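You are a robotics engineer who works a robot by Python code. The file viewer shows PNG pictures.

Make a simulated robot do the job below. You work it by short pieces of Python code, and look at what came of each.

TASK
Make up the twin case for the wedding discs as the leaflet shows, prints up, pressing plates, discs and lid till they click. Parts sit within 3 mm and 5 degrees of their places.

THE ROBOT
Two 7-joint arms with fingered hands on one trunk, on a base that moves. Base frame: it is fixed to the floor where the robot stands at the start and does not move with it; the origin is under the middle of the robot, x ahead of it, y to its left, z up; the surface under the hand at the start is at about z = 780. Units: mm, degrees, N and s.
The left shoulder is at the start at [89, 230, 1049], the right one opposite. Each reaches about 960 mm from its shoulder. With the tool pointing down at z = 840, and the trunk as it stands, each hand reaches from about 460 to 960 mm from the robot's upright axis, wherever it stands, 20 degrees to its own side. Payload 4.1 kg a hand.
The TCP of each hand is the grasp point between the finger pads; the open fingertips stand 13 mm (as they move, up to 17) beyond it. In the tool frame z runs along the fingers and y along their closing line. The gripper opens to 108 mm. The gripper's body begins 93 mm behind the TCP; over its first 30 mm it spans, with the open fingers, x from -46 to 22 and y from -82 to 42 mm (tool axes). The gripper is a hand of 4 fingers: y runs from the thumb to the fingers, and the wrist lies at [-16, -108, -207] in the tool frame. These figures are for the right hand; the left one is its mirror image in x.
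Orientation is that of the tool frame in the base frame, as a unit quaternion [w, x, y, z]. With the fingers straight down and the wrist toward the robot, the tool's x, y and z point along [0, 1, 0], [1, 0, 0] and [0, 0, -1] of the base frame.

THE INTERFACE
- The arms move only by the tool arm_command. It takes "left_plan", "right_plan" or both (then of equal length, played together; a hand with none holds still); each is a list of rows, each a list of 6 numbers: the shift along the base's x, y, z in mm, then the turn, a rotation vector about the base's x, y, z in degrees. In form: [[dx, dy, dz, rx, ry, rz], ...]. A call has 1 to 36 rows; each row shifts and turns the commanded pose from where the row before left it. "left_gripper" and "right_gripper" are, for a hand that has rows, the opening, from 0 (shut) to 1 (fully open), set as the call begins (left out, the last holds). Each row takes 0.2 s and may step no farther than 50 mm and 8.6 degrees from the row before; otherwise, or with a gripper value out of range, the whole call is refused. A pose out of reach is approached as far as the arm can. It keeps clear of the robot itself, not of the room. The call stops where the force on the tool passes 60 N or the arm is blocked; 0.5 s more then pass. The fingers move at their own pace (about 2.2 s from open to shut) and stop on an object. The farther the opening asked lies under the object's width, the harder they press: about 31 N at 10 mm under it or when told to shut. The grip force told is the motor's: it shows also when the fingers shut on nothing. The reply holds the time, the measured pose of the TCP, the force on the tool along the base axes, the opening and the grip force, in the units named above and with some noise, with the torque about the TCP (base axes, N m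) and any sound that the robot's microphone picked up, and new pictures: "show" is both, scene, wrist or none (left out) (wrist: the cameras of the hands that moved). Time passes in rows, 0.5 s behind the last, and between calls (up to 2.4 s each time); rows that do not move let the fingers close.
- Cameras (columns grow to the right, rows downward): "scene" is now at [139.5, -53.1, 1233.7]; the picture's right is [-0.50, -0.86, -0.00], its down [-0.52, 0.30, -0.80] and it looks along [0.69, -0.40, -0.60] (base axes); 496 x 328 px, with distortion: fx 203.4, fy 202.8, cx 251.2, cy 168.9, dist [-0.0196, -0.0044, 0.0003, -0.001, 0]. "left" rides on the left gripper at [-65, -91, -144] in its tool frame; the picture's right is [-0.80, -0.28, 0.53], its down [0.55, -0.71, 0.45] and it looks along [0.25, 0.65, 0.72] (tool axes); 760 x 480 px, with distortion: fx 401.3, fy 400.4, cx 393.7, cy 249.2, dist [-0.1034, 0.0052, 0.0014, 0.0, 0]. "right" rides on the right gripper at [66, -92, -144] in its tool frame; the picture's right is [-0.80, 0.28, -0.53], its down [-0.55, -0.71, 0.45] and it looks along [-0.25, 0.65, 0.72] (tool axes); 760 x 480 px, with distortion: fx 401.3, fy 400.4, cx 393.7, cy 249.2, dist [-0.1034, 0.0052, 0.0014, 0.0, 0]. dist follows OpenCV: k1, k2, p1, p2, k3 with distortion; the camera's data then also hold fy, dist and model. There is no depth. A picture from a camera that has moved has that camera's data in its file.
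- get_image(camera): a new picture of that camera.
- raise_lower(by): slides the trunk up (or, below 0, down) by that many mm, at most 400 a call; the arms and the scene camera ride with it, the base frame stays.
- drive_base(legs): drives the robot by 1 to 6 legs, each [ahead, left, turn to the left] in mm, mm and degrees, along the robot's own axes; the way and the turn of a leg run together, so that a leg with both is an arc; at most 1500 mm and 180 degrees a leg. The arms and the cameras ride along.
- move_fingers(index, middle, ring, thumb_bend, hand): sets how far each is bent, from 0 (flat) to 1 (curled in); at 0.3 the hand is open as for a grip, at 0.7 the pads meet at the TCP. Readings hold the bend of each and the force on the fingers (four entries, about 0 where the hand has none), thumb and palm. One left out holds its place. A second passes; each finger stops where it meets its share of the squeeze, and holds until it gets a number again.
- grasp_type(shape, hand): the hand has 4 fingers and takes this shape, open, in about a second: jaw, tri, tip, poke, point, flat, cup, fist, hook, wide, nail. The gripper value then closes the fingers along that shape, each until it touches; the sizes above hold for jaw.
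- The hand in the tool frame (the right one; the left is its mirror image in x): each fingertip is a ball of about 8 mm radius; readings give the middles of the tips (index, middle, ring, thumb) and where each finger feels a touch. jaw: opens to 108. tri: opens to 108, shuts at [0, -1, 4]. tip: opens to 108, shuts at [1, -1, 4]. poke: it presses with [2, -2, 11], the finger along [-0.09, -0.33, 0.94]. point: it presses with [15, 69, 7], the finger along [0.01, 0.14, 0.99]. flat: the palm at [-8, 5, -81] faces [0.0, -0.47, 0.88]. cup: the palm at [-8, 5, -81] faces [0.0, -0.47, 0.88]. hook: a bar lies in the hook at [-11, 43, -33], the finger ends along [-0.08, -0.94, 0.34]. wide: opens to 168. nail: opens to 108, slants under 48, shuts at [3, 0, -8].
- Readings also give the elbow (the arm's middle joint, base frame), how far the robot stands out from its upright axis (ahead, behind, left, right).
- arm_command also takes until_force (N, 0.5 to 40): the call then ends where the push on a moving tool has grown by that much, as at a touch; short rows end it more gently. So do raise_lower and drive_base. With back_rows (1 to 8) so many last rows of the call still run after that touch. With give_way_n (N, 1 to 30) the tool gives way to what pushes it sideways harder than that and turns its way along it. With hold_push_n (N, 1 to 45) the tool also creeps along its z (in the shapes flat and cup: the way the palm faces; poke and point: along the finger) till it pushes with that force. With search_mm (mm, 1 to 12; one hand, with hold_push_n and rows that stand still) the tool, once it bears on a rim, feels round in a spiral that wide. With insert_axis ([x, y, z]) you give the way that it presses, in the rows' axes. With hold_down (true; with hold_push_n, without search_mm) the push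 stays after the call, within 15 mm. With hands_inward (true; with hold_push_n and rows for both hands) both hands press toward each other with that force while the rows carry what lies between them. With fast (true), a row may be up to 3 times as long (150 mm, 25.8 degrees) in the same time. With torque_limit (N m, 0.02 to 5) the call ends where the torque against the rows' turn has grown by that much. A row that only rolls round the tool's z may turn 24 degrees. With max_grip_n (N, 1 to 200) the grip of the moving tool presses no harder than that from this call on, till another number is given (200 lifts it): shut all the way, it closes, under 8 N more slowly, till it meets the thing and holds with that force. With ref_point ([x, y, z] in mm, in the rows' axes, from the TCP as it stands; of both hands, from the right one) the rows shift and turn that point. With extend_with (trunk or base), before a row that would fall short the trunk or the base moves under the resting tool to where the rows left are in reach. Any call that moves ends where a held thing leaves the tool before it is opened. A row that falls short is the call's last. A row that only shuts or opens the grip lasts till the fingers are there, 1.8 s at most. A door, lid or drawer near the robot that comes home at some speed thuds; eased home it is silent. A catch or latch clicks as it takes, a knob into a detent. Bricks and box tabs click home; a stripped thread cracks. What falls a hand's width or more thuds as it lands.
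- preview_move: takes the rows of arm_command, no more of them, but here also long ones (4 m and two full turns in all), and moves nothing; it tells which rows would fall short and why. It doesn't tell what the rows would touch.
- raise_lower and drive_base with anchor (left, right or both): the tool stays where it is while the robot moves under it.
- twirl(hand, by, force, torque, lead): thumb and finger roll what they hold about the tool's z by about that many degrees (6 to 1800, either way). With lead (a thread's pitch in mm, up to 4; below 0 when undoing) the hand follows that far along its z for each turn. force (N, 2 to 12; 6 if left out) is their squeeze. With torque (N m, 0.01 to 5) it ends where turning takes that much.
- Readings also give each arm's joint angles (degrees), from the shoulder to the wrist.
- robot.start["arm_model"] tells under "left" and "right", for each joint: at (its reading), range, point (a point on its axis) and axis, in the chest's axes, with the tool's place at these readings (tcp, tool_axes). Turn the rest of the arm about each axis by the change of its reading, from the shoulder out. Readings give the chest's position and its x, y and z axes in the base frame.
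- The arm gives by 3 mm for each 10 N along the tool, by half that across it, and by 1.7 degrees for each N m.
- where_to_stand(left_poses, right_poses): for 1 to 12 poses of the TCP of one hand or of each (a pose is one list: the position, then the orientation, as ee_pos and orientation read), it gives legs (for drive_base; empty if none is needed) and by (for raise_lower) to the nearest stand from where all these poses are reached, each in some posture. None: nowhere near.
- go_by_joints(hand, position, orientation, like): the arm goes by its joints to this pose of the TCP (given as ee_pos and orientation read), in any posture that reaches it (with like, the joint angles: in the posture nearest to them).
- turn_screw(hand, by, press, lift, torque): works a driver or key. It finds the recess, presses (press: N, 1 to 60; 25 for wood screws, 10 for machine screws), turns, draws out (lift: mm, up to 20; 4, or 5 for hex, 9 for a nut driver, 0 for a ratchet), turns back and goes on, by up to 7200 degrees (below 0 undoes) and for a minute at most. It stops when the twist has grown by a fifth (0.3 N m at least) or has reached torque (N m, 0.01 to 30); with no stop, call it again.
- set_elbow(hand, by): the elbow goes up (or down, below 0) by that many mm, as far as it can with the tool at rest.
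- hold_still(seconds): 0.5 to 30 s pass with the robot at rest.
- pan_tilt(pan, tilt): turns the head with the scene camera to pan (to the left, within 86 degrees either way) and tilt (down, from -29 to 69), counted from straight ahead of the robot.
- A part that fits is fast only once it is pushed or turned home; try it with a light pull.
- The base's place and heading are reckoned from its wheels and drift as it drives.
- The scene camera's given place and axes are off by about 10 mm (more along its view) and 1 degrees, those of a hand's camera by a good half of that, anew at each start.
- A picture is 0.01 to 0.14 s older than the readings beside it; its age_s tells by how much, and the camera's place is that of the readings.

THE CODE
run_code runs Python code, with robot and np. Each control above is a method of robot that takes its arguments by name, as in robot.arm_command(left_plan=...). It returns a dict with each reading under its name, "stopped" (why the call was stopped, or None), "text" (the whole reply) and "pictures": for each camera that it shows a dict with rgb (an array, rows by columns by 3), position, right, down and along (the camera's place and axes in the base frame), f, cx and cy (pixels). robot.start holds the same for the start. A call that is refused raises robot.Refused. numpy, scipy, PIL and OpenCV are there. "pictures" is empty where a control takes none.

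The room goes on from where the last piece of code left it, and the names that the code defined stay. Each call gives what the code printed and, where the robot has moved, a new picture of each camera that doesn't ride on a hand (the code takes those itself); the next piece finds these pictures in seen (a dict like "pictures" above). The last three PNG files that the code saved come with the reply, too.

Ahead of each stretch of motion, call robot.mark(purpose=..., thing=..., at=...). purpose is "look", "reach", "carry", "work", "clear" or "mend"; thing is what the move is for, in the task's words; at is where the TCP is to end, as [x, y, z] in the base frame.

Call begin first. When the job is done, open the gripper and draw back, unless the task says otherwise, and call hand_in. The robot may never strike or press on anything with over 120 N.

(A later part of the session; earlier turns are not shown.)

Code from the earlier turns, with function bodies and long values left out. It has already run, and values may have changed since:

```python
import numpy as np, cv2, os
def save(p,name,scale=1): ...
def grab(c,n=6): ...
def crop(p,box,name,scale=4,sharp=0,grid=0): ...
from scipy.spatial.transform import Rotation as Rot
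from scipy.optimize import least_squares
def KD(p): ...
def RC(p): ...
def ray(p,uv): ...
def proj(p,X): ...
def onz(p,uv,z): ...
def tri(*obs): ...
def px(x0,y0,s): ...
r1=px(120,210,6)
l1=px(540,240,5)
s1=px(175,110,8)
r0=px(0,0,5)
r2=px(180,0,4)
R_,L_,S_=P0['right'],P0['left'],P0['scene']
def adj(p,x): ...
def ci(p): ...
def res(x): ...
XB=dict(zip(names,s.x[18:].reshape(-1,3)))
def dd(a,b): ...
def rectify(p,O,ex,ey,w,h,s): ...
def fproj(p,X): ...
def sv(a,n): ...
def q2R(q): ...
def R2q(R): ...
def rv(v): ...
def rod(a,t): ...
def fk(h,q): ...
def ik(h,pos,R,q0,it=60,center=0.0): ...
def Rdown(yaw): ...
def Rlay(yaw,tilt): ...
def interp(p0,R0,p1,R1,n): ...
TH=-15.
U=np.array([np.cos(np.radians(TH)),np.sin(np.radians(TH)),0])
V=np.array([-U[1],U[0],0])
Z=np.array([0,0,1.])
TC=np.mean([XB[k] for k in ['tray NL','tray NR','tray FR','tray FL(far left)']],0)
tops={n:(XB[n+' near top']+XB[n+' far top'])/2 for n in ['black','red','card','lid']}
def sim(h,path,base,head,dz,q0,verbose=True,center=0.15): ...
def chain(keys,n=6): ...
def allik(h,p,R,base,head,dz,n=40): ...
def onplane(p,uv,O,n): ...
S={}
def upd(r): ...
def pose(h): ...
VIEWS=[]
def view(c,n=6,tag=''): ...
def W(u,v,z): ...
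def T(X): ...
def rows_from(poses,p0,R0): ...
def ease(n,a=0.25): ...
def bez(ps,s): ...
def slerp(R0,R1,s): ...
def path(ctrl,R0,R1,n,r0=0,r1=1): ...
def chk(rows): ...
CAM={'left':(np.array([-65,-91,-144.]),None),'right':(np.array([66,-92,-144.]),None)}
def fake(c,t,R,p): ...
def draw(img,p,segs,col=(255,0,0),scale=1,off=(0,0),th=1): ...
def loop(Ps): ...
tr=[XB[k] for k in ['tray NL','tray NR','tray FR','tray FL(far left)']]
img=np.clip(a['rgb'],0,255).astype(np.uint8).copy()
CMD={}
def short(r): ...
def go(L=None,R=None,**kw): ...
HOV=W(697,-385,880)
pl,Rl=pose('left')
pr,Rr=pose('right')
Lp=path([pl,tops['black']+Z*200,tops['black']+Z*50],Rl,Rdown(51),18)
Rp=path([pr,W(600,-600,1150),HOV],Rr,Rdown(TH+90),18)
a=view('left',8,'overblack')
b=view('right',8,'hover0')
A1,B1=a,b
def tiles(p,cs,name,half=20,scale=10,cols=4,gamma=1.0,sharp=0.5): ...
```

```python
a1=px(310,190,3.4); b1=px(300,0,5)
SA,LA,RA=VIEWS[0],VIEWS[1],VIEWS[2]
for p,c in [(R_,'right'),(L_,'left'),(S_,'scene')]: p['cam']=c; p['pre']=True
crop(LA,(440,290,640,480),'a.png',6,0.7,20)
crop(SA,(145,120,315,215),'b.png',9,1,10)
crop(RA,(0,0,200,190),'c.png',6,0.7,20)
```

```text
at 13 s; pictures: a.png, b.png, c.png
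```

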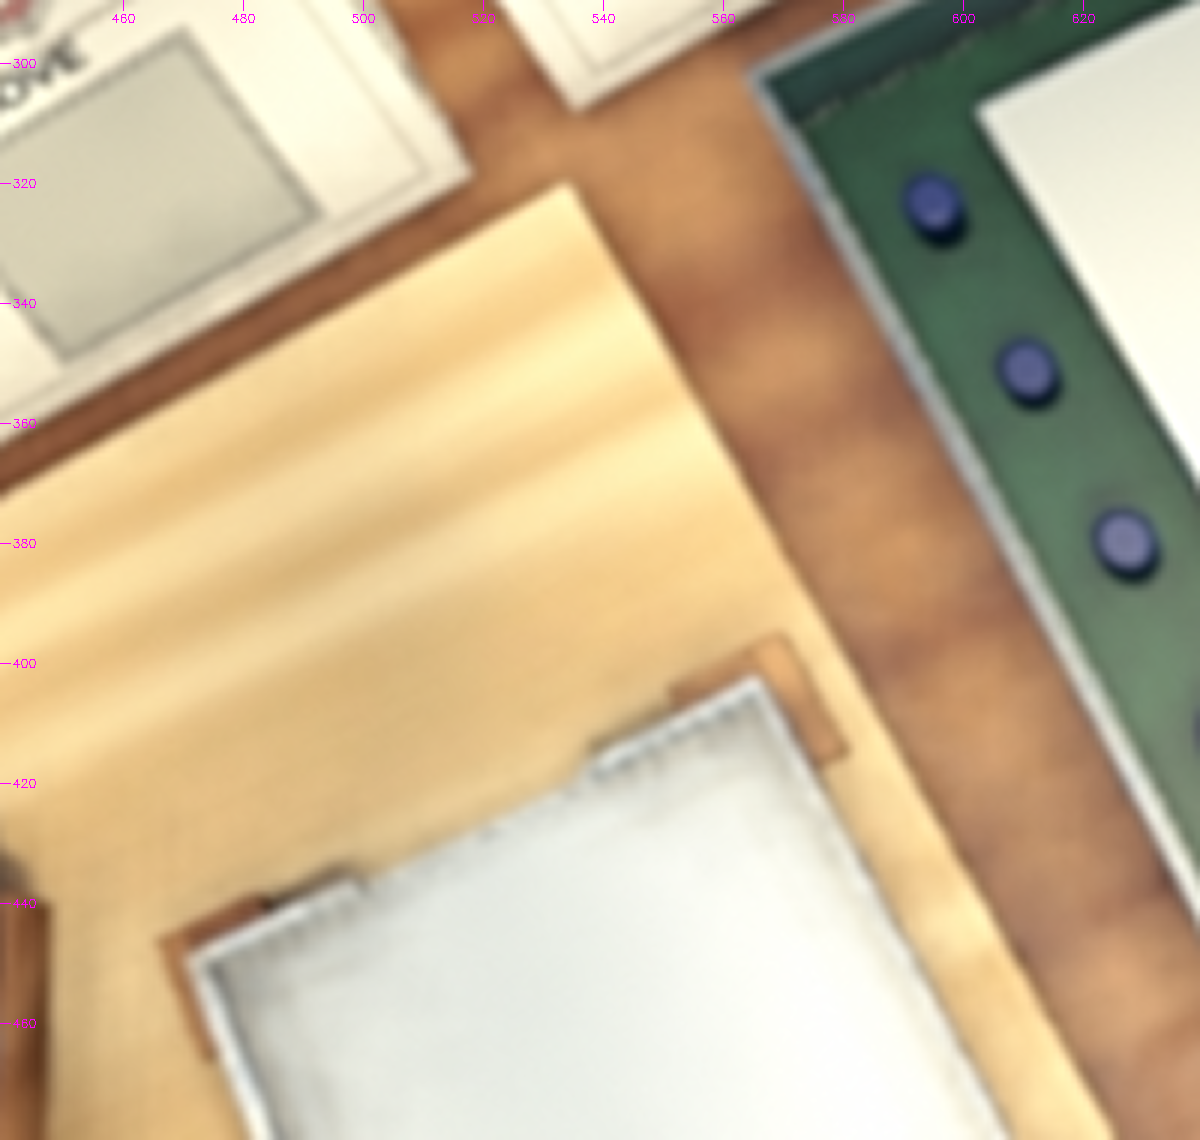

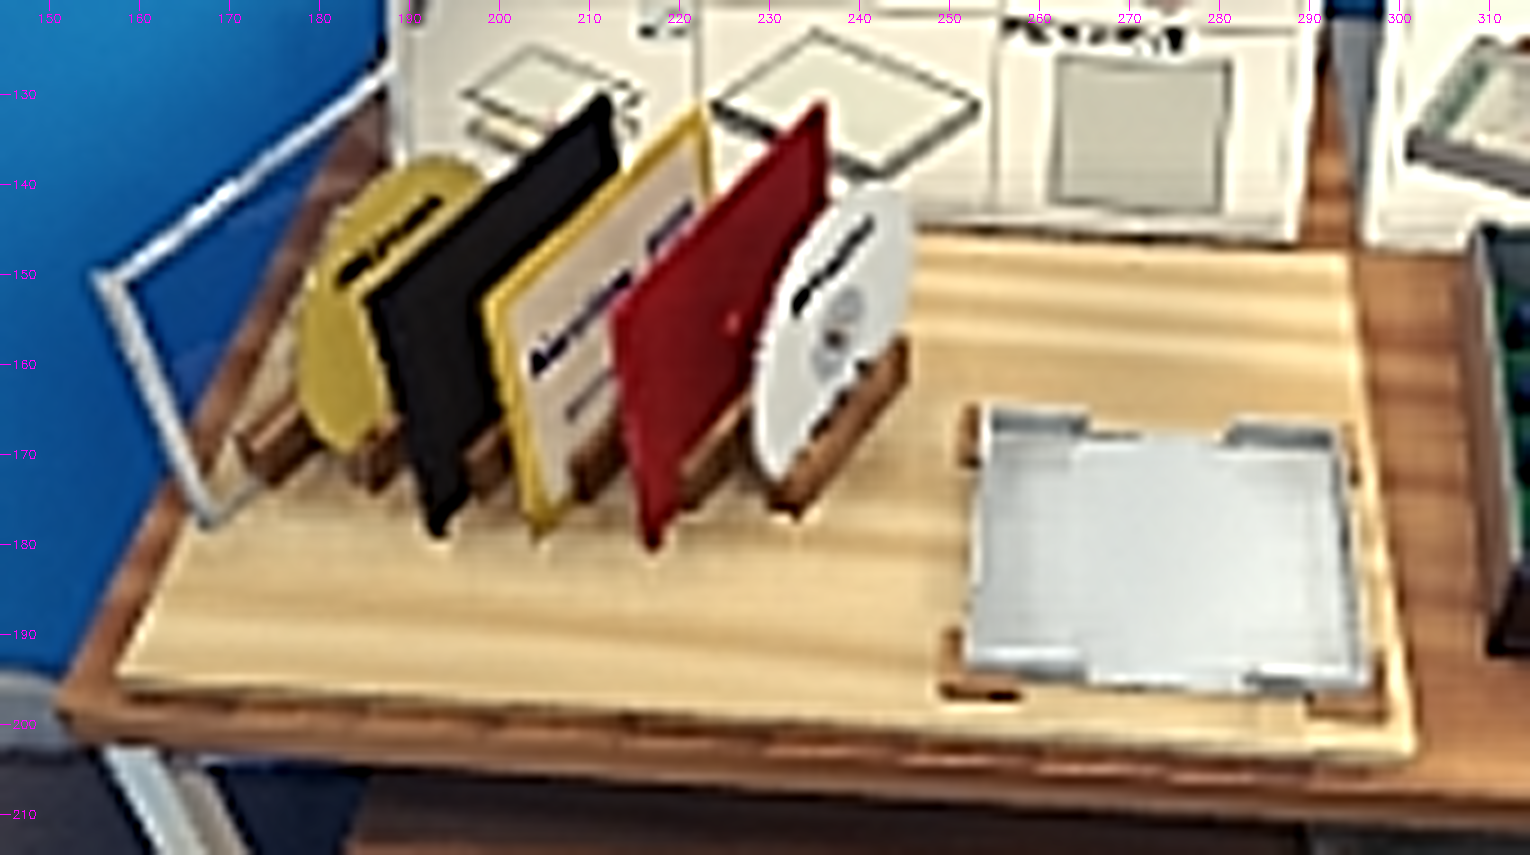

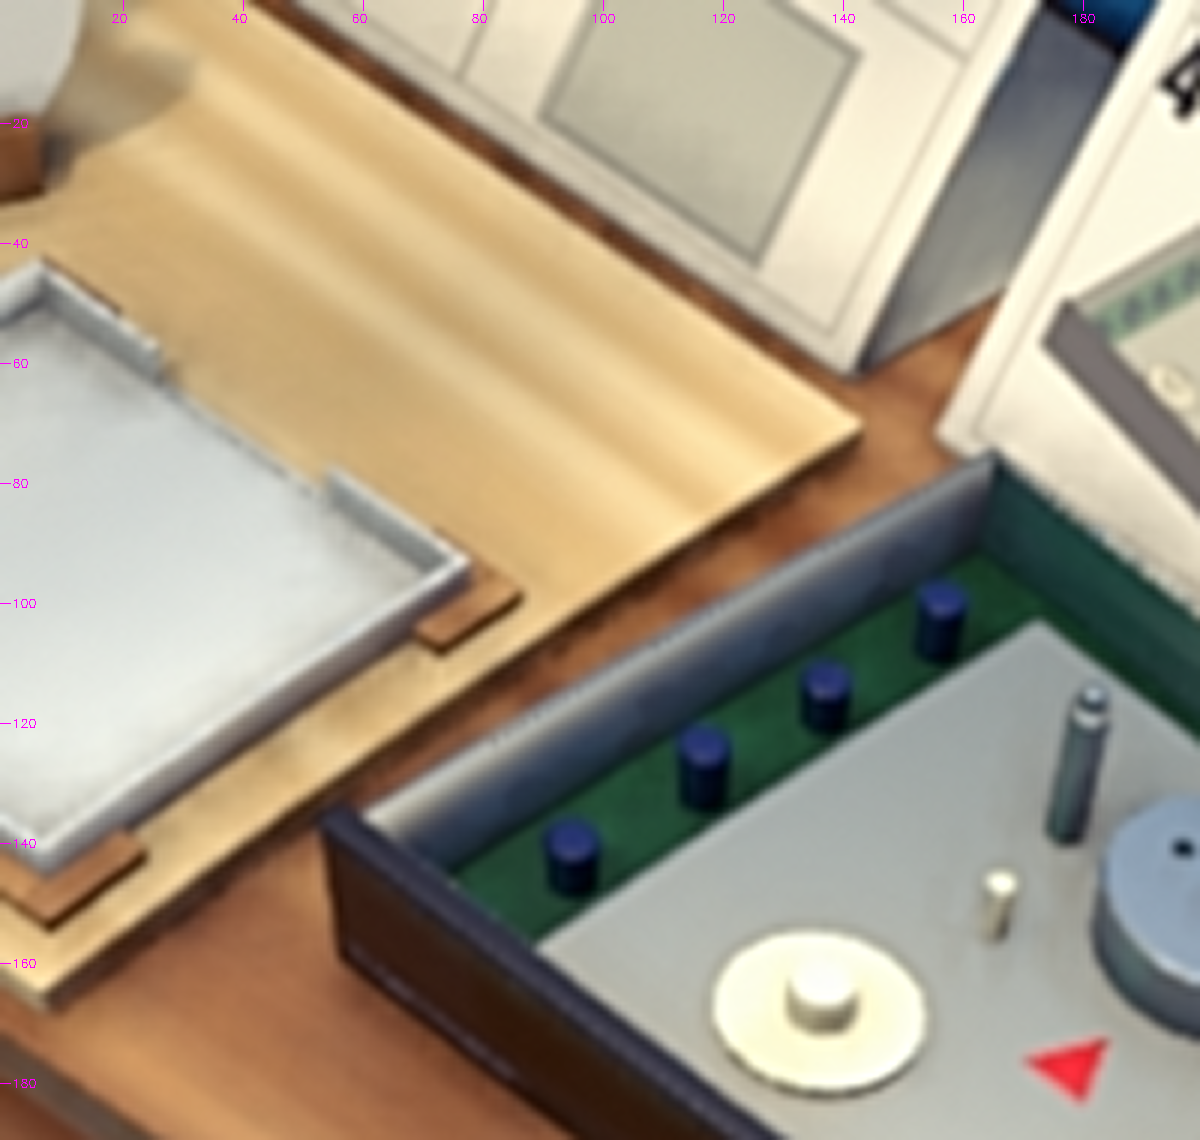

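```python
la=px(440,290,6); sa=px(145,120,9); ra=px(0,0,6)
par=dict(tu=608.9,tv=-345.,tyaw=-15.,zb=790.,TL=141.,TD=126.,TH=14.,tw=2.,tf=2.,
 bu0=526.,bu1=794.,bv0=-433.,bv1=29.,ryaw=-38.9,PW=136.,PH=121.,PT=1.5,PR=5.,CW=136.,CH=121.,CT=1.5,LW=146.,LH=126.,LS=4.,
 lfu=813.,lfv0=8.7,lfv1=-412.,lfz=784.,lfu1=813.)
for n,v in zip(['lid','ydisc','black','card','red','wdisc'],[-12.6,-55,-97.7,-135,-179,-218]):
    par[n+'_u']=659.5;par[n+'_v']=v;par[n+'_lean']=0.;par[n+'_yaw']=0.
def partframe(m,n):
    # origin: middle of bottom edge on the back face; x along the slot (far), y up, z = print side
    y=np.radians(m['ryaw']+m[n+'_yaw']); ex=np.array([np.cos(y),np.sin(y),0]); nn=np.array([ex[1],-ex[0],0]); l=np.radians(m[n+'_lean'])
    up=Z*np.cos(l)+nn*np.sin(l); nz=nn*np.cos(l)-Z*np.sin(l)
    return W(m[n+'_u'],m[n+'_v'],m['zb']),np.array([ex,up,nz]).T
def trayframe(m):
    return W(m['tu'],m['tv'],m['zb']),rv([0,0,m['tyaw']])
def mpoint(m,k):
    w=k.split()
    if w[0]=='tray':
        O,R=trayframe(m); su=1 if w[1][0]=='F' else -1; sv_=1 if w[1][1]=='L' else -1
        ins=m['tw'] if len(w)>2 else 0; z=m['tf'] if w[-1]=='floor' else m['TH']
        return O+R@np.array([su*(m['TD']/2-ins),sv_*(m['TL']/2-ins),z])
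    if w[0]=='board':
        O,R=trayframe(m); return O+R@np.array([(m['bu1'] if w[1][0]=='F' else m['bu0'])-609,(m['bv1'] if w[1][1]=='L' else m['bv0'])+345,0])
    if w[0]=='leaf': return W(m['lfu'],m['lfv0'],m['lfz']) if w[1]=='BL' else W(m['lfu1'],m['lfv1'],m['lfz'])
    O,R=partframe(m,w[0])
    if w[1]=='hole': return O+R@np.array([0,60,0.6])
    Wd,H,t={'lid':(m['LW'],m['LH'],m['LS']),'card':(m['CW'],m['CH'],m['CT'])}.get(w[0],(m['PW'],m['PH'],m['PR']))
    return O+R@np.array([Wd/2*(1 if w[1]=='far' else -1),H if w[2]=='top' else 0,{'b':0,'f':t,'m':t/2}[w[3]]])
OBS=[]
def ob(p,f,d,sg=0.6):
    for k,v in d.items(): OBS.append((p,k,np.array(f(*v) if f else v,float),sg))
ob(R_,r1,{'tray FL':(718,108),'tray FR':(1230,613),'tray NR':(785,1098),'tray NL':(170,502),'board NR':(755,1272)})
ob(R_,None,{'board FR':(379,270)}); ob(R_,r2,{'leaf BR':(778,1012)})
ob(R_,r0,{'board FL':(785,218),'black far top f':(1018,308),'black near top b':(298,282),'black near bot f':(335,709),'lid near bot f':(105,463),'red far top f':(1278,570),'red near top b':(568,571),'red near bot f':(560,962),'card far top m':(1136,423),'card near top b':(423,411),'card near bot f':(442,819),'leaf BL':(882,268),'wdisc hole':(1032,884),'lid far top f':(803,40)})
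ob(L_,l1,{'board FL':(70,296),'leaf BL':(138,221),'black far top b':(952,140),'black far top f':(988,141),'black near top f':(970,1065),'black near bot b':(850,1092),'lid far top f':(437,266),'lid far top b':(396,265)})
ob(S_,s1,{'tray FL':(866,467),'tray FR':(1150,428),'tray NR':(1322,603),'tray NL':(1000,672),'board NR':(1372,658),'board FR':(1050,308),'board FL':(143,437),'board NL':(192,902),'black far top m':(500,241),'black near bot m':(435,695),'red far top m':(697,217),'red near bot m':(646,658),'leaf BR':(998,300),'lid near bot m':(200,742)},0.5)
ob(SA,sa,{'tray FL':(980,404),'tray FR':(1336,420),'tray NL':(964,660),'tray NR':(1372,682),'board NR':(1417,753),'board NL':(113,680),'board FR':(1348,255),'leaf BR':(1298,240),'black far top m':(606,90),'black near bot f':(440,540),'red far top m':(824,98),'red near bot f':(655,552),'card far top m':(703,102),'card near bot m':(540,545),'wdisc hole':(834,338),'lid near bot m':(204,530),'lid near top b':(90,275)},0.5)
ob(LA,la,{'board FR':(568,180),'leaf BR':(474,176),'tray FR':(757,673),'tray FL':(184,960)})
ob(RA,ra,{'board FR':(864,424),'leaf BR':(857,372),'tray FR':(470,562),'tray FL':(42,260),'tray NR':(42,852),'board NR':(45,992)})
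ob(A1,a1,{'black far top b':(812,315),'black far top f':(829,347),'black near top b':(134,716),'black near top f':(136,741),'card far top b':(1051,447),'card near top f':(266,882),'card far bot f':(1107,637),'card near bot f':(548,923),'red far top b':(1360,632),'red far top f':(1388,669),'red far bot f':(1303,795),'board FL':(627,40),'leaf BL':(721,30),'lid far top b':(457,72),'lid far top f':(469,92),'ydisc hole':(446,502)})
ob(B1,b1,{'wdisc hole':(456,641),'red near bot b':(102,463),'red far top b':(1088,580),'card far top b':(1102,452),'black far top b':(1112,346),'lid far top b':(1176,182)},0.8)
ob(B1,None,{'tray NL':(193,113.5),'tray FL':(348.8,217.3),'tray FR':(251.8,405.5),'tray NR':(17.8,273),'tray NL floor':(191,129.3),'tray NR in':(24.5,272),'tray FR in':(250.2,400.5),'tray FL floor':(338,226.3)},0.4)
def mount(p,x):
    q=dict(p); R=RC(p); q['position']=np.array(p['position'])+R@x[:3]; q['right'],q['down'],q['along']=(R@rv(x[3:6])).T; return q
def solve_all():
    global par,MNT,VN,DR
    keys=list(par); vs=[]
    for o in OBS:
        if not any(o[0] is v for v in vs): vs.append(o[0])
    n=len(keys); p0=np.array([par[k] for k in keys])
    def unpack(x):
        m=dict(zip(keys,x[:n])); mn={c:x[n+6*i:n+6*i+6] for i,c in enumerate(['left','right','scene'])}; dr=x[n+18:n+21]; vn=x[n+21:].reshape(-1,6); return m,mn,dr,vn
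    def camsof(mn,dr,vn):
        out=[]
        for v,e in zip(vs,vn):
            q=adj(mount(v,mn[v['cam']]),e)
            if v.get('pre'):
                Rz=rv([0,0,dr[2]]); q['position']=Rz@q['position']+np.r_[dr[:2],0]; q['right'],q['down'],q['along']=(Rz@RC(q)).T
            out.append(q)
        return out
    idx=[[j for j,o in enumerate(OBS) if o[0] is v] for v in vs]
    def res(x,show=False):
        m,mn,dr,vn=unpack(x); cs_=camsof(mn,dr,vn); r=[]
        for q,ids in zip(cs_,idx):
            e=fproj(q,np.array([mpoint(m,OBS[j][1]) for j in ids]))-np.array([OBS[j][2] for j in ids])
            r+=list((e/np.array([OBS[j][3] for j in ids])[:,None]).ravel())
            if show: print(q['cam'],q.get('tag'),'rms',np.sqrt((e**2).mean()).round(2),[(OBS[j][1],ee.round(1).tolist()) for j,ee in zip(ids,e) if np.abs(ee).max()>1.2])
        for c,(s1_,s2_) in zip(['left','right','scene'],[(3.5,.4),(3.5,.4),(7,.7)]): r+=list(mn[c][:3]/s1_)+list(mn[c][3:]/s2_)
        r+=list(dr/np.array([10,10,1.]))+list((vn/np.array([.7,.7,.7,.1,.1,.1])).ravel())
        for k in keys:
            if k.endswith('_lean'): r.append(m[k]/1.0)
            if k.endswith('_yaw'): r.append(m[k]/0.4)
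        r+=[(m['PT']-1.5)/.1,(m['CT']-1.5)/.5,(m['tf']-2)/.5,(m['ydisc_u']-m['black_u'])/2,(m['wdisc_u']-m['black_u'])/2]
        return np.array(r)
    s=least_squares(res,np.r_[p0,np.zeros(21+6*len(vs))],loss='soft_l1',x_scale='jac',max_nfev=40)
    res(s.x,True); m,MNT,DR,vn=unpack(s.x); par=m
    for v,q in zip(vs,camsof(MNT,DR,vn)): v['fit']=q
    sd=np.sqrt(np.diag(np.linalg.pinv(s.jac.T@s.jac)))
    print({k:(round(float(m[k]),2),round(float(sd[i]),1)) for i,k in enumerate(keys)}); print(MNT,DR); print(sd[n:n+21])
solve_all()
```

```text
right None rms 0.6 [('board FR', [0.5, -2.8]), ('black near top b', [0.1, -1.4])]
left None rms 0.25 []
scene None rms 0.31 []
scene afterdrive rms 0.32 []
left afterdrive rms 0.43 []
right afterdrive rms 0.49 []
left overblack rms 0.86 [('black far top f', [0.0, -1.8]), ('red far bot f', [3.4, -2.5])]
right hover0 rms 0.69 [('red near bot b', [3.4, 0.4])]
{'tu': (609.17, 1.4), 'tv': (-349.3, 1.4), 'tyaw': (-14.84, 0.2), 'zb': (793.21, 4.7), 'TL': (142.28, 0.7), 'TD': (126.14, 0.7), 'TH': (14.53, 0.5), 'tw': (1.98, 0.1), 'tf': (1.96, 0.4), 'bu0': (525.99, 0.7), 'bu1': (795.33, 0.9), 'bv0': (-433.18, 0.6), 'bv1': (26.3, 1.6), 'ryaw': (-39.0, 0.4), 'PW': (135.64, 0.6), 'PH': (121.06, 0.7), 'PT': (1.5, 0.1), 'PR': (4.86, 0.3), 'CW': (136.06, 0.7), 'CH': (120.07, 0.8), 'CT': (1.57, 0.4), 'LW': (145.1, 0.9), 'LH': (125.8, 0.8), 'LS': (6.12, 0.5), 'lfu': (811.72, 2.5), 'lfv0': (2.04, 2.7), 'lfv1': (-417.3, 2.1), 'lfz': (786.99, 4.9), 'lfu1': (813.62, 2.4), 'lid_u': (662.64, 2.1), 'lid_v': (-12.71, 2.4), 'lid_lean': (-0.05, 0.6), 'lid_yaw': (-0.11, 0.4), 'ydisc_u': (660.39, 2.0), 'ydisc_v': (-58.65, 2.4), 'ydisc_lean': (-0.01, 1.0), 'ydisc_yaw': (0.0, 0.4), 'black_u': (660.3, 1.8), 'black_v': (-99.79, 2.0), 'black_lean': (-0.24, 0.3), 'black_yaw':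 (0.05, 0.3), 'card_u': (661.07, 1.7), 'card_v': (-139.19, 1.9), 'card_lean': (-0.55, 0.3), 'card_yaw': (-0.05, 0.3), 'red_u': (660.58, 1.7), 'red_v': (-181.87, 1.9), 'red_lean': (-0.33, 0.5), 'red_yaw': (0.11, 0.3), 'wdisc_u': (660.76, 1.7), 'wdisc_v': (-222.09, 2.0), 'wdisc_lean': (-0.04, 1.0), 'wdisc_yaw': (0.0, 0.4)}
{'left': array([-1.06,  3.16, -7.54, -0.03,  0.62, -0.33]), 'right': array([ 4.96,  3.45,  4.51, -0.49, -0.15,  0.06]), 'scene': array([-8.23, -9.41,  9.96, -0.5 ,  1.23, -0.69])} [ 0.93  0.15 -0.03]
[2.43 2.48 3.73 0.19 0.18 0.21 2.71 2.32 3.6  0.19 0.15 0.18 3.59 5.1  3.45 0.33 0.32 0.21 1.91 1.97 0.13]
at 13 s; pictures: none, as the robot has not moved
```

```python
def balls(p,tips,tcp,box,scale,mn):
    x0,y0,x1,y1=box
    img=cv2.resize(255*(np.asarray(p['rgb'],np.float32)[y0:y1,x0:x1]/255)**0.7,None,fx=scale,fy=scale,interpolation=cv2.INTER_CUBIC); img=np.clip(img,0,255).astype(np.uint8).copy()
    for q,col in [(p,(255,0,0)),(mount(p,mn),(0,255,0))]:
        for t in tips:
            c=tcp[0]+tcp[1]@np.array(t); d=c-q['position']; d/=np.linalg.norm(d); e1=np.cross(d,[0.3,0.5,0.1]);e1/=np.linalg.norm(e1);e2=np.cross(d,e1)
            Ps=[c+8*(np.cos(a)*e1+np.sin(a)*e2) for a in np.linspace(0,2*np.pi,24,endpoint=False)]
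            draw(img,q,loop(Ps),col,scale,(x0,y0))
    return img
i1=balls(A1,[S['left_fingertips'][i] for i in (0,1,3)],A1['tcp'],(320,230,450,400),6,MNT['left'])
i2=balls(L_,robot.start['left_fingertips'],(np.array(robot.start['left_ee_pos']),q2R(robot.start['left_orientation'])),(290,170,420,340),6,MNT['left'])
sv(np.hstack([i1,i2]),'a.png')
i1=balls(B1,[S['right_fingertips'][0]],B1['tcp'],(330,240,460,410),6,MNT['right'])
i2=balls(R_,robot.start['right_fingertips'],(np.array(robot.start['right_ee_pos']),q2R(robot.start['right_orientation'])),(370,150,500,320),6,MNT['right'])
sv(np.hstack([i1,i2]),'b.png')
i1=balls(L_,robot.start['left_fingertips'],(np.array(robot.start['left_ee_pos']),q2R(robot.start['left_orientation'])),(340,380,470,480),6,MNT['left'])
i2=balls(R_,robot.start['right_fingertips'],(np.array(robot.start['right_ee_pos']),q2R(robot.start['right_orientation'])),(290,380,420,480),6,MNT['right'])
sv(np.hstack([i1,i2]),'c.png')
```

```text
at 13 s; pictures: a.png, b.png, c.png
```

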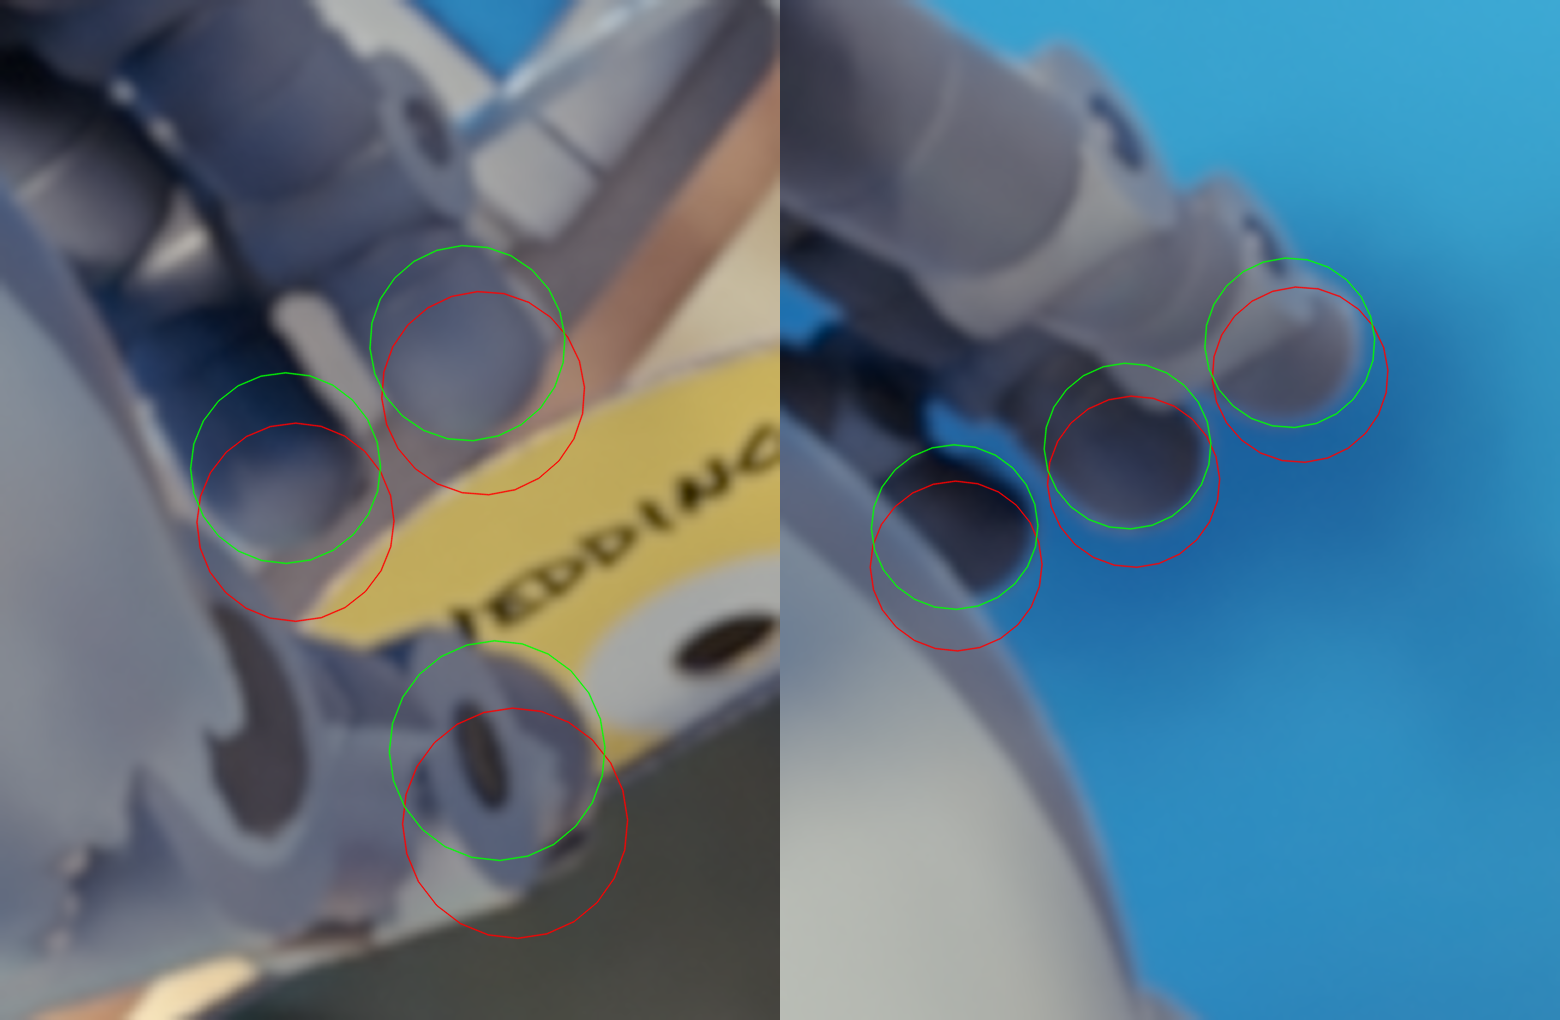

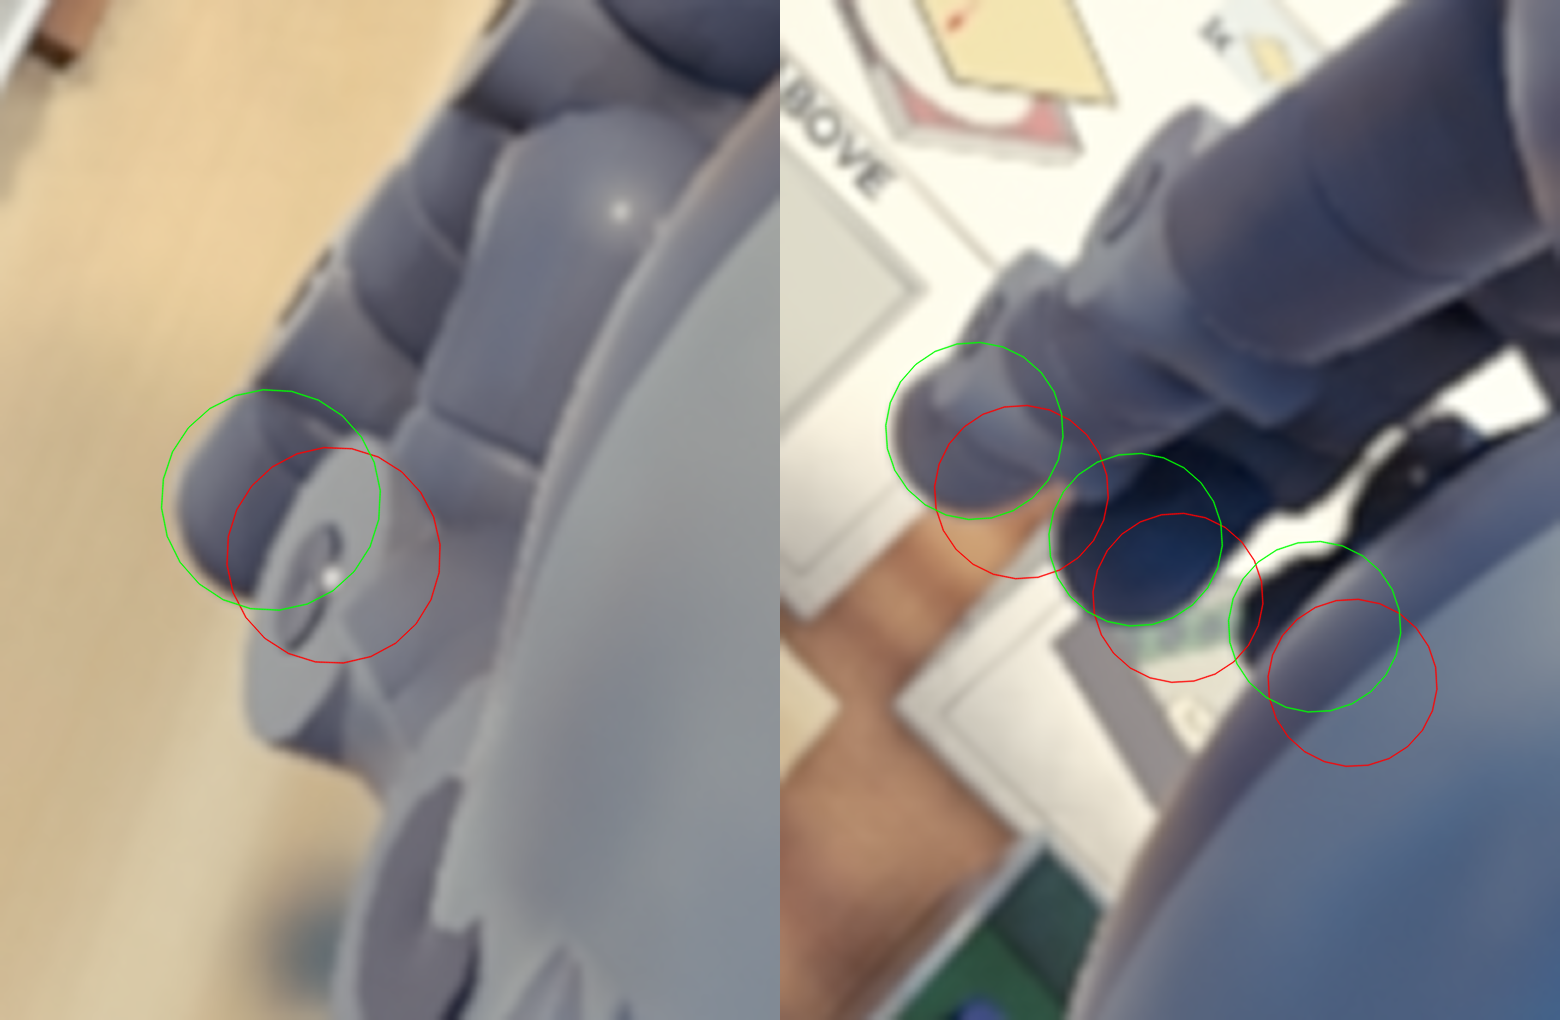

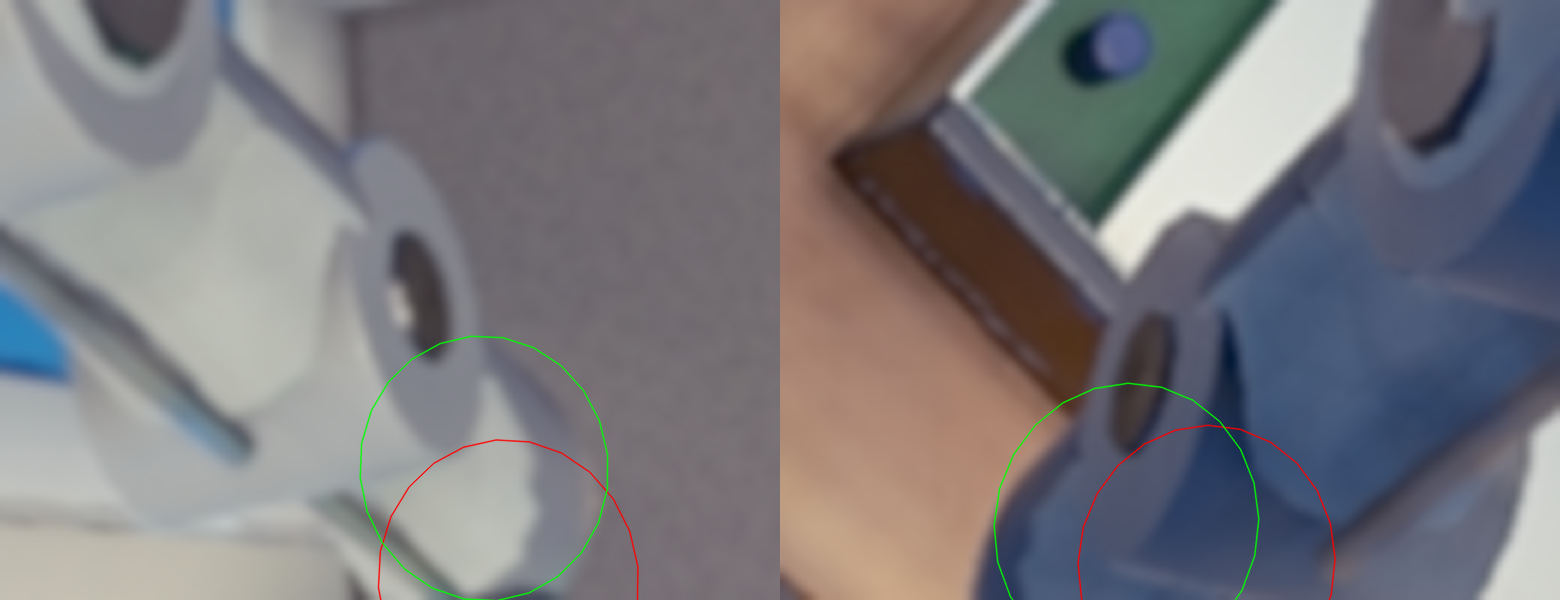

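```python
def go(L=None,R=None,base=None,**kw):
    args={}
    n=max(len(L or []),len(R or []))
    for h,Pp in [('left',L),('right',R)]:
        if Pp:
            Pp=list(Pp)+[Pp[-1]]*(n-len(Pp))
            p0,R0=(base or {}).get(h,pose(h)); args[h+'_plan']=rows_from(Pp,p0,R0)
    r=upd(robot.arm_command(**args,**kw)); short(r); return r
def mk(purpose,thing,at): robot.mark(purpose=purpose,thing=thing,at=[round(float(x),1) for x in at])
def line(h,p1,R1=None,n=4):
    p0,R0=pose(h); return path([p0,p1],R0,R0 if R1 is None else R1,n)
def pickpose(n,depth=8.):
    O,R=partframe(par,n)
    H,zc={'lid':(par['LH'],par['LS']-0.75),'card':(par['CH'],0.75),'black':(par['PH'],0.75),'red':(par['PH'],0.75)}.get(n,(120.,0.6))
    return O+R@np.array([0,H-depth,zc])+Z*3.3, Rdown(par['ryaw']+90)
g,Rg=pickpose('black'); print(T(g))
mk('reach','black plate',g)
pl,Rl=pose('left')
r=go(path([pl,g+Z*25,g],Rl,Rg,6))
a=view('left',4,'atblack')
def cam(p): return mount(p,MNT[p['cam']])
def boxsegs(O,R,w,h,z0,z1):
    c=lambda z:[O+R@np.array([x,y,z]) for x,y in [(-w/2,0),(w/2,0),(w/2,h),(-w/2,h)]]
    A,B=c(z0),c(z1); return loop(A)+loop(B)+list(zip(A,B))
def overlay(p,q,segsets,box,scale,name=None,gamma=0.8):
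    x0,y0,x1,y1=box
    img=cv2.resize(255*(np.asarray(p['rgb'],np.float32)[y0:y1,x0:x1]/255)**gamma,None,fx=scale,fy=scale,interpolation=cv2.INTER_CUBIC); img=np.clip(img,0,255).astype(np.uint8).copy()
    for segs,col in segsets: draw(img,q,segs,col,scale,(x0,y0))
    if name: sv(img,name)
    return img
overlay(a,cam(a),[(boxsegs(*partframe(par,'black'),par['PW'],par['PH'],0,1.5),(0,255,0))],(260,180,760,480),3,'a.png');
```

```text
[ 660.19 -100.03  909.57]
t 14.9 stopped: None
left uvz [660.38 -98.44 909.9 ] F [-0.2, -0.7, -0.2] M [0.01, 0.04, -0.02] gap 17.3 0.1 [0.0, 0.0, 0.0, 0.0, 0.0, 0.1] q [93.7, 46.0, -88.8, 83.6, -109.3, 98.7, -59.6]
right uvz [ 695.72 -382.16  880.3 ] F [-0.1, -0.9, 1.0] M [0.01, -0.03, 0.03] gap 0.2 0.0 [0.0, 0.0, 0.1, 0.0, 0.0, 0.0] q [62.8, 35.5, -40.0, 82.0, 90.8, -80.9, -39.8]
>> left joints allow a turn about the tool's z of: [100.0, -260.0]
at 15 s; pictures: scene, a.png
```

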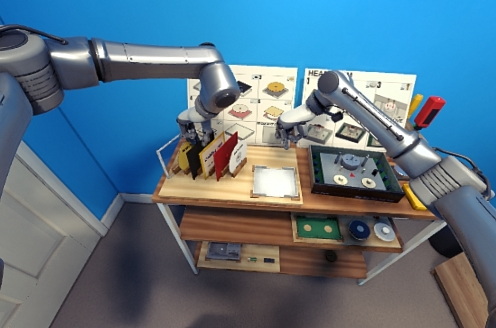

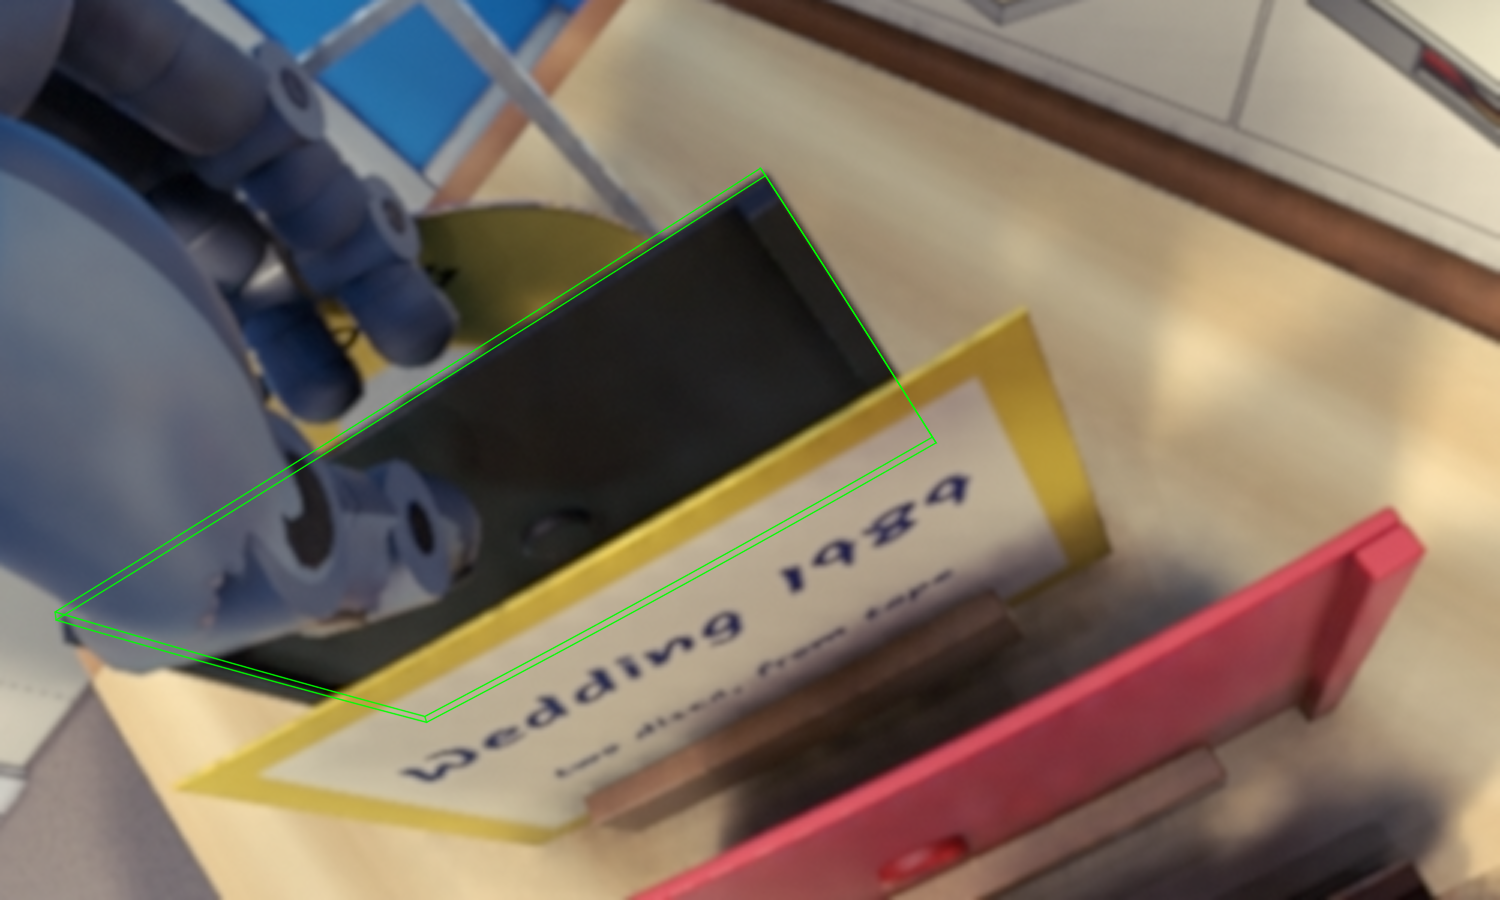

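```python
def grab(c,n=6):
    ps=[robot.get_image(camera=c)['pictures'][c] for i in range(n)]
    p=dict(ps[-1]); p['rgb']=np.mean([np.asarray(q['rgb'],np.float32) for q in ps],0)
    for k in ['position','right','down','along']: p[k]=np.mean([q[k] for q in ps],0)
    p['sd']=(np.std([q['position'] for q in ps],0),np.std([q['along'] for q in ps],0)*57.3)
    return p
a=view('left',6,'atblack'); print(a['sd'],a['position'])
t,R=pose('left'); print(R.T@(a['position']-t), np.degrees(Rot.from_matrix(R@Rg.T).as_rotvec()))
g2=g-Rg[:,1]*1.0
mk('reach','black plate',g2)
r=go(line('left',g2,Rg,1)+[(g2,Rg)]*4,left_gripper=0.0,max_grip_n=15)
print(S['left_fingertips'])
```

```text
(array([0., 0., 0.]), array([0., 0., 0.])) [ 606.9 -379.4 1053. ]
[ -65.33  -91.2  -144.16] [0.55 0.17 0.35]
t 16.4 stopped: None
left uvz [ 659.66 -101.94  908.8 ] F [-0.2, 0.4, -1.0] M [0.01, 0.05, -0.06] gap 0.0 14.8 [7.1, 7.0, 0.0, 0.0, 13.8, 0.0] q [93.6, 46.2, -88.7, 84.3, -109.5, 98.2, -59.2]
right uvz [ 695.88 -382.01  880.2 ] F [-0.3, 0.4, 0.2] M [0.01, 0.0, 0.0] gap 0.2 0.1 [0.1, 0.1, 0.0, 0.1, 0.0, 0.0] q [62.8, 35.4, -40.0, 82.0, 90.8, -80.9, -39.8]
>> left joints allow a turn about the tool's z of: [100.0, -260.0]
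left_touch [[-9.1, 2.2, 3.3], [9.4, 2.6, 4.0], None, [-1.3, 0.5, 2.6]]
[[-8.4, 7.0, 4.1], [9.1, 7.3, 3.7], [26.5, -8.4, -64.0], [-2.0, -5.8, 3.3]]
at 16 s; pictures: scene
```

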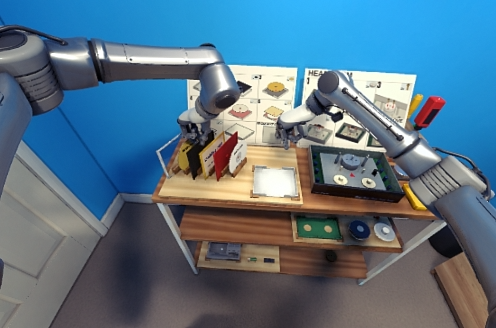

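```python
from scipy.spatial import cKDTree
INRACK=['lid','ydisc','card','red','wdisc']
def dims(n): return {'lid':(par['LW'],par['LH']),'card':(par['CW'],par['CH']),'black':(par['PW'],par['PH']),'red':(par['PW'],par['PH'])}.get(n,(120.,120.))
def partpts(n,step=6):
    w,h=dims(n); x,y=np.meshgrid(np.linspace(-w/2,w/2,int(w/step)),np.linspace(0,h,int(h/step))); P_=np.c_[x.ravel(),y.ravel(),np.full(x.size,1.5)]
    if 'disc' in n: P_=P_[np.hypot(P_[:,0],P_[:,1]-60)<=61]
    return P_
def handspheres(h,poke=False):
    s=1 if h=='right' else -1; L=[]
    def seg(a,b,r,n=6):
        for t in np.linspace(0,1,n): L.append(np.r_[np.array(a)*(1-t)+np.array(b)*t,r])
    seg([9,34,-84],[3,0,3] if poke else [9,8,4],9,10); seg([-10,34,-84],[-10,10,-40] if poke else [-10,8,4],9,10); seg([-29,32,-88],[-29,8,-48],10)
    seg([-5,-27,-102],[0,-8,-45] if poke else [1,-9,3],13,10)
    for x in (5,-30): seg([x,30,-88],[x,-50,-150],18)
    seg([-16,-60,-150],[-16,-108,-207],42); seg([66,-92,-144],[55,-100,-160],26,2)
    L=np.array(L); L[:,0]*=s; return L
def static(excl=(),right=None):
    Ps=[];nm=[]
    for n in INRACK:
        if n in excl: continue
        O,R=partframe(par,n); q=O+partpts(n,4)@R.T; Ps.append(np.c_[q,np.full(len(q),2)]); nm+=[n]*len(q)
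    for n in ['lid','ydisc','black','card','red','wdisc']:
        if n in excl: continue
        O,R=partframe(par,n); q=O+np.array([[x,20,z] for x in range(-42,43,6) for z in (-4,7)])@R.T; Ps.append(np.c_[q,np.full(len(q),3)]); nm+=['slot']*len(q)
    q=np.array([W(812+t*146,v,787+t*262) for t in np.linspace(0,1,25) for v in np.linspace(-420,5,35)]); Ps.append(np.c_[q,np.zeros(len(q))]); nm+=['leaf']*len(q)
    q=np.array([W(u,v,par['zb']-(0 if u>524 else 6)) for u in np.r_[510:700:4] for v in np.linspace(-430,40,100)]); Ps.append(np.c_[q,np.zeros(len(q))]); nm+=['board']*len(q)
    return np.vstack(Ps),nm
def clearance(poses,held=None,excl=(),right=None,show=True):
    St,nm=static(excl); tree=cKDTree(St[:,:3]); H=handspheres('left'); out=[]
    for i,(p,R) in enumerate(poses):
        M=np.c_[p+H[:,:3]@R.T,H[:,3]]; k=len(M)
        if held is not None: q=p+held@R.T; M=np.vstack([M,np.c_[q,np.full(len(q),2)]])
        d,j=tree.query(M[:,:3]); d=d-M[:,3]-St[j,3]
        row=[i,T(p).round(0).tolist(),'hand',round(d[:k].min()),nm[j[d[:k].argmin()]]]
        if held is not None: row+=['part',round(d[k:].min()),nm[j[k+d[k:].argmin()]]]
        if right is not None:
            pr,Rr=right[i] if isinstance(right,list) else right; G=handspheres('right',True); Gp=pr+G[:,:3]@Rr.T
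            row+=['right',round((np.linalg.norm(M[:,None,:3]-Gp[None],axis=2)-M[:,3:4]-G[None,:,3]).min())]
        if show: print(*row)
def inhand(n):
    t,R=pose('left'); O,Rp=partframe(par,n); return R.T@(O-t),R.T@Rp
HO,HR=inhand('black'); print(HO,HR)
HO[1]=2.2
def laypose(HO,HR,edge,tilt,yaw=None):
    # edge: world point for the middle of the part's leading edge (underside)
    Rl=Rlay(par['tyaw'] if yaw is None else yaw,tilt); Rp=np.array([-Rl[:,0],-Rl[:,2],-Rl[:,1]]).T
    R=Rp@HR.T; return edge-R@HO,R
def TW(u,v,z):
    O,R=trayframe(par); return O+R@np.array([u,v,z])
def TT(X):
    O,R=trayframe(par); return (np.array(X)-O)@R
pre,Rpre=laypose(HO,HR,TW(50,0,22),13)
def carry(pre,Rpre,n=30,r0=0.24,r1=0.9,up=150):
    p0,R0=pose('left')
    ctrl=[p0,p0+Z*up*0.8,p0+Z*up*1.45,p0+Z*up*1.3-U*150-V*30,pre-U*130+Z*130+V*20,pre-U*45+Z*25,pre]
    s=np.linspace(0,1,400); Pp=np.array([bez(ctrl,x) for x in s]); f=np.clip((s-r0)/(r1-r0),0,1); f=f*f*(3-2*f)*0.6+0.4*f
    ang=np.degrees(np.linalg.norm(Rot.from_matrix(Rpre@R0.T).as_rotvec()))
    cost=np.r_[0,np.cumsum(np.hypot(np.linalg.norm(np.diff(Pp,axis=0),axis=1)/32,np.diff(f)*ang/8))]
    ss=np.interp(ease(n,0.15)*cost[-1],cost,s)
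    return [(bez(ctrl,x),slerp(R0,Rpre,np.interp(x,s,f))) for x in ss]
C=carry(pre,Rpre); rows=rows_from(C,*pose('left')); print(chk(rows))
clearance(C,HO+partpts('black')@HR.T,excl=('black',),right=pose('right'))
print(robot.preview_move(left_plan=rows)['text'])
```

```text
[  0.52   2.15 115.59] [[-1.   -0.   -0.01]
 [ 0.01  0.   -1.  ]
 [ 0.   -1.   -0.  ]]
(30, np.float64(30.7), np.float64(6.5))
0 [660.0, -102.0, 917.0] hand 10 card part 6 board right 124
1 [660.0, -102.0, 932.0] hand 14 card part 21 board right 132
2 [659.0, -102.0, 954.0] hand 30 card part 30 card right 146
3 [656.0, -103.0, 982.0] hand 54 card part 28 card right 166
4 [650.0, -106.0, 1012.0] hand 82 card part 23 card right 188
5 [636.0, -112.0, 1038.0] hand 107 card part 14 card right 194
6 [620.0, -121.0, 1053.0] hand 122 card part 19 card right 184
7 [606.0, -131.0, 1059.0] hand 129 red part 30 red right 173
8 [592.0, -141.0, 1061.0] hand 130 red part 28 red right 163
9 [579.0, -151.0, 1060.0] hand 131 red part 34 red right 153
10 [567.0, -162.0, 1057.0] hand 129 red part 43 red right 145
11 [556.0, -173.0, 1053.0] hand 128 red part 48 wdisc right 137
12 [545.0, -185.0, 1047.0] hand 127 red part 47 wdisc right 130
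13 [536.0, -196.0, 1040.0] hand 126 red part 47 wdisc right 124
14 [527.0, -208.0, 1031.0] hand 126 red part 47 wdisc right 119
15 [519.0, -220.0, 1023.0] hand 127 red part 46 wdisc right 114
16 [512.0, -232.0, 1013.0] hand 129 red part 45 wdisc right 110
17 [505.0, -244.0, 1002.0] hand 133 red part 44 wdisc right 107
18 [500.0, -256.0, 991.0] hand 137 red part 44 wdisc right 104
19 [496.0, -268.0, 979.0] hand 142 wdisc part 45 wdisc right 103
20 [493.0, -280.0, 966.0] hand 142 wdisc part 46 wdisc right 102
21 [492.0, -292.0, 952.0] hand 143 wdisc part 47 wdisc right 100
22 [492.0, -304.0, 938.0] hand 130 board part 51 wdisc right 95
23 [494.0, -315.0, 923.0] hand 115 board part 54 wdisc right 89
24 [498.0, -325.0, 907.0] hand 98 board part 57 wdisc right 81
25 [505.0, -335.0, 890.0] hand 80 board part 58 wdisc right 71
26 [516.0, -343.0, 873.0] hand 62 board part 49 board right 62
27 [529.0, -347.0, 858.0] hand 46 board part 35 board right 59
28 [540.0, -349.0, 848.0] hand 36 board part 26 board right 58
29 [547.0, -349.0, 844.0] hand 32 board part 22 board right 58
every row is in reach
left fingertips at the last pose, as now bent (base frame): [[443.0, -469.0, 836.0], [438.0, -487.0, 836.0], [373.0, -488.0, 866.0], [443.0, -477.0, 849.0]]
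at 16 s; pictures: scene
```

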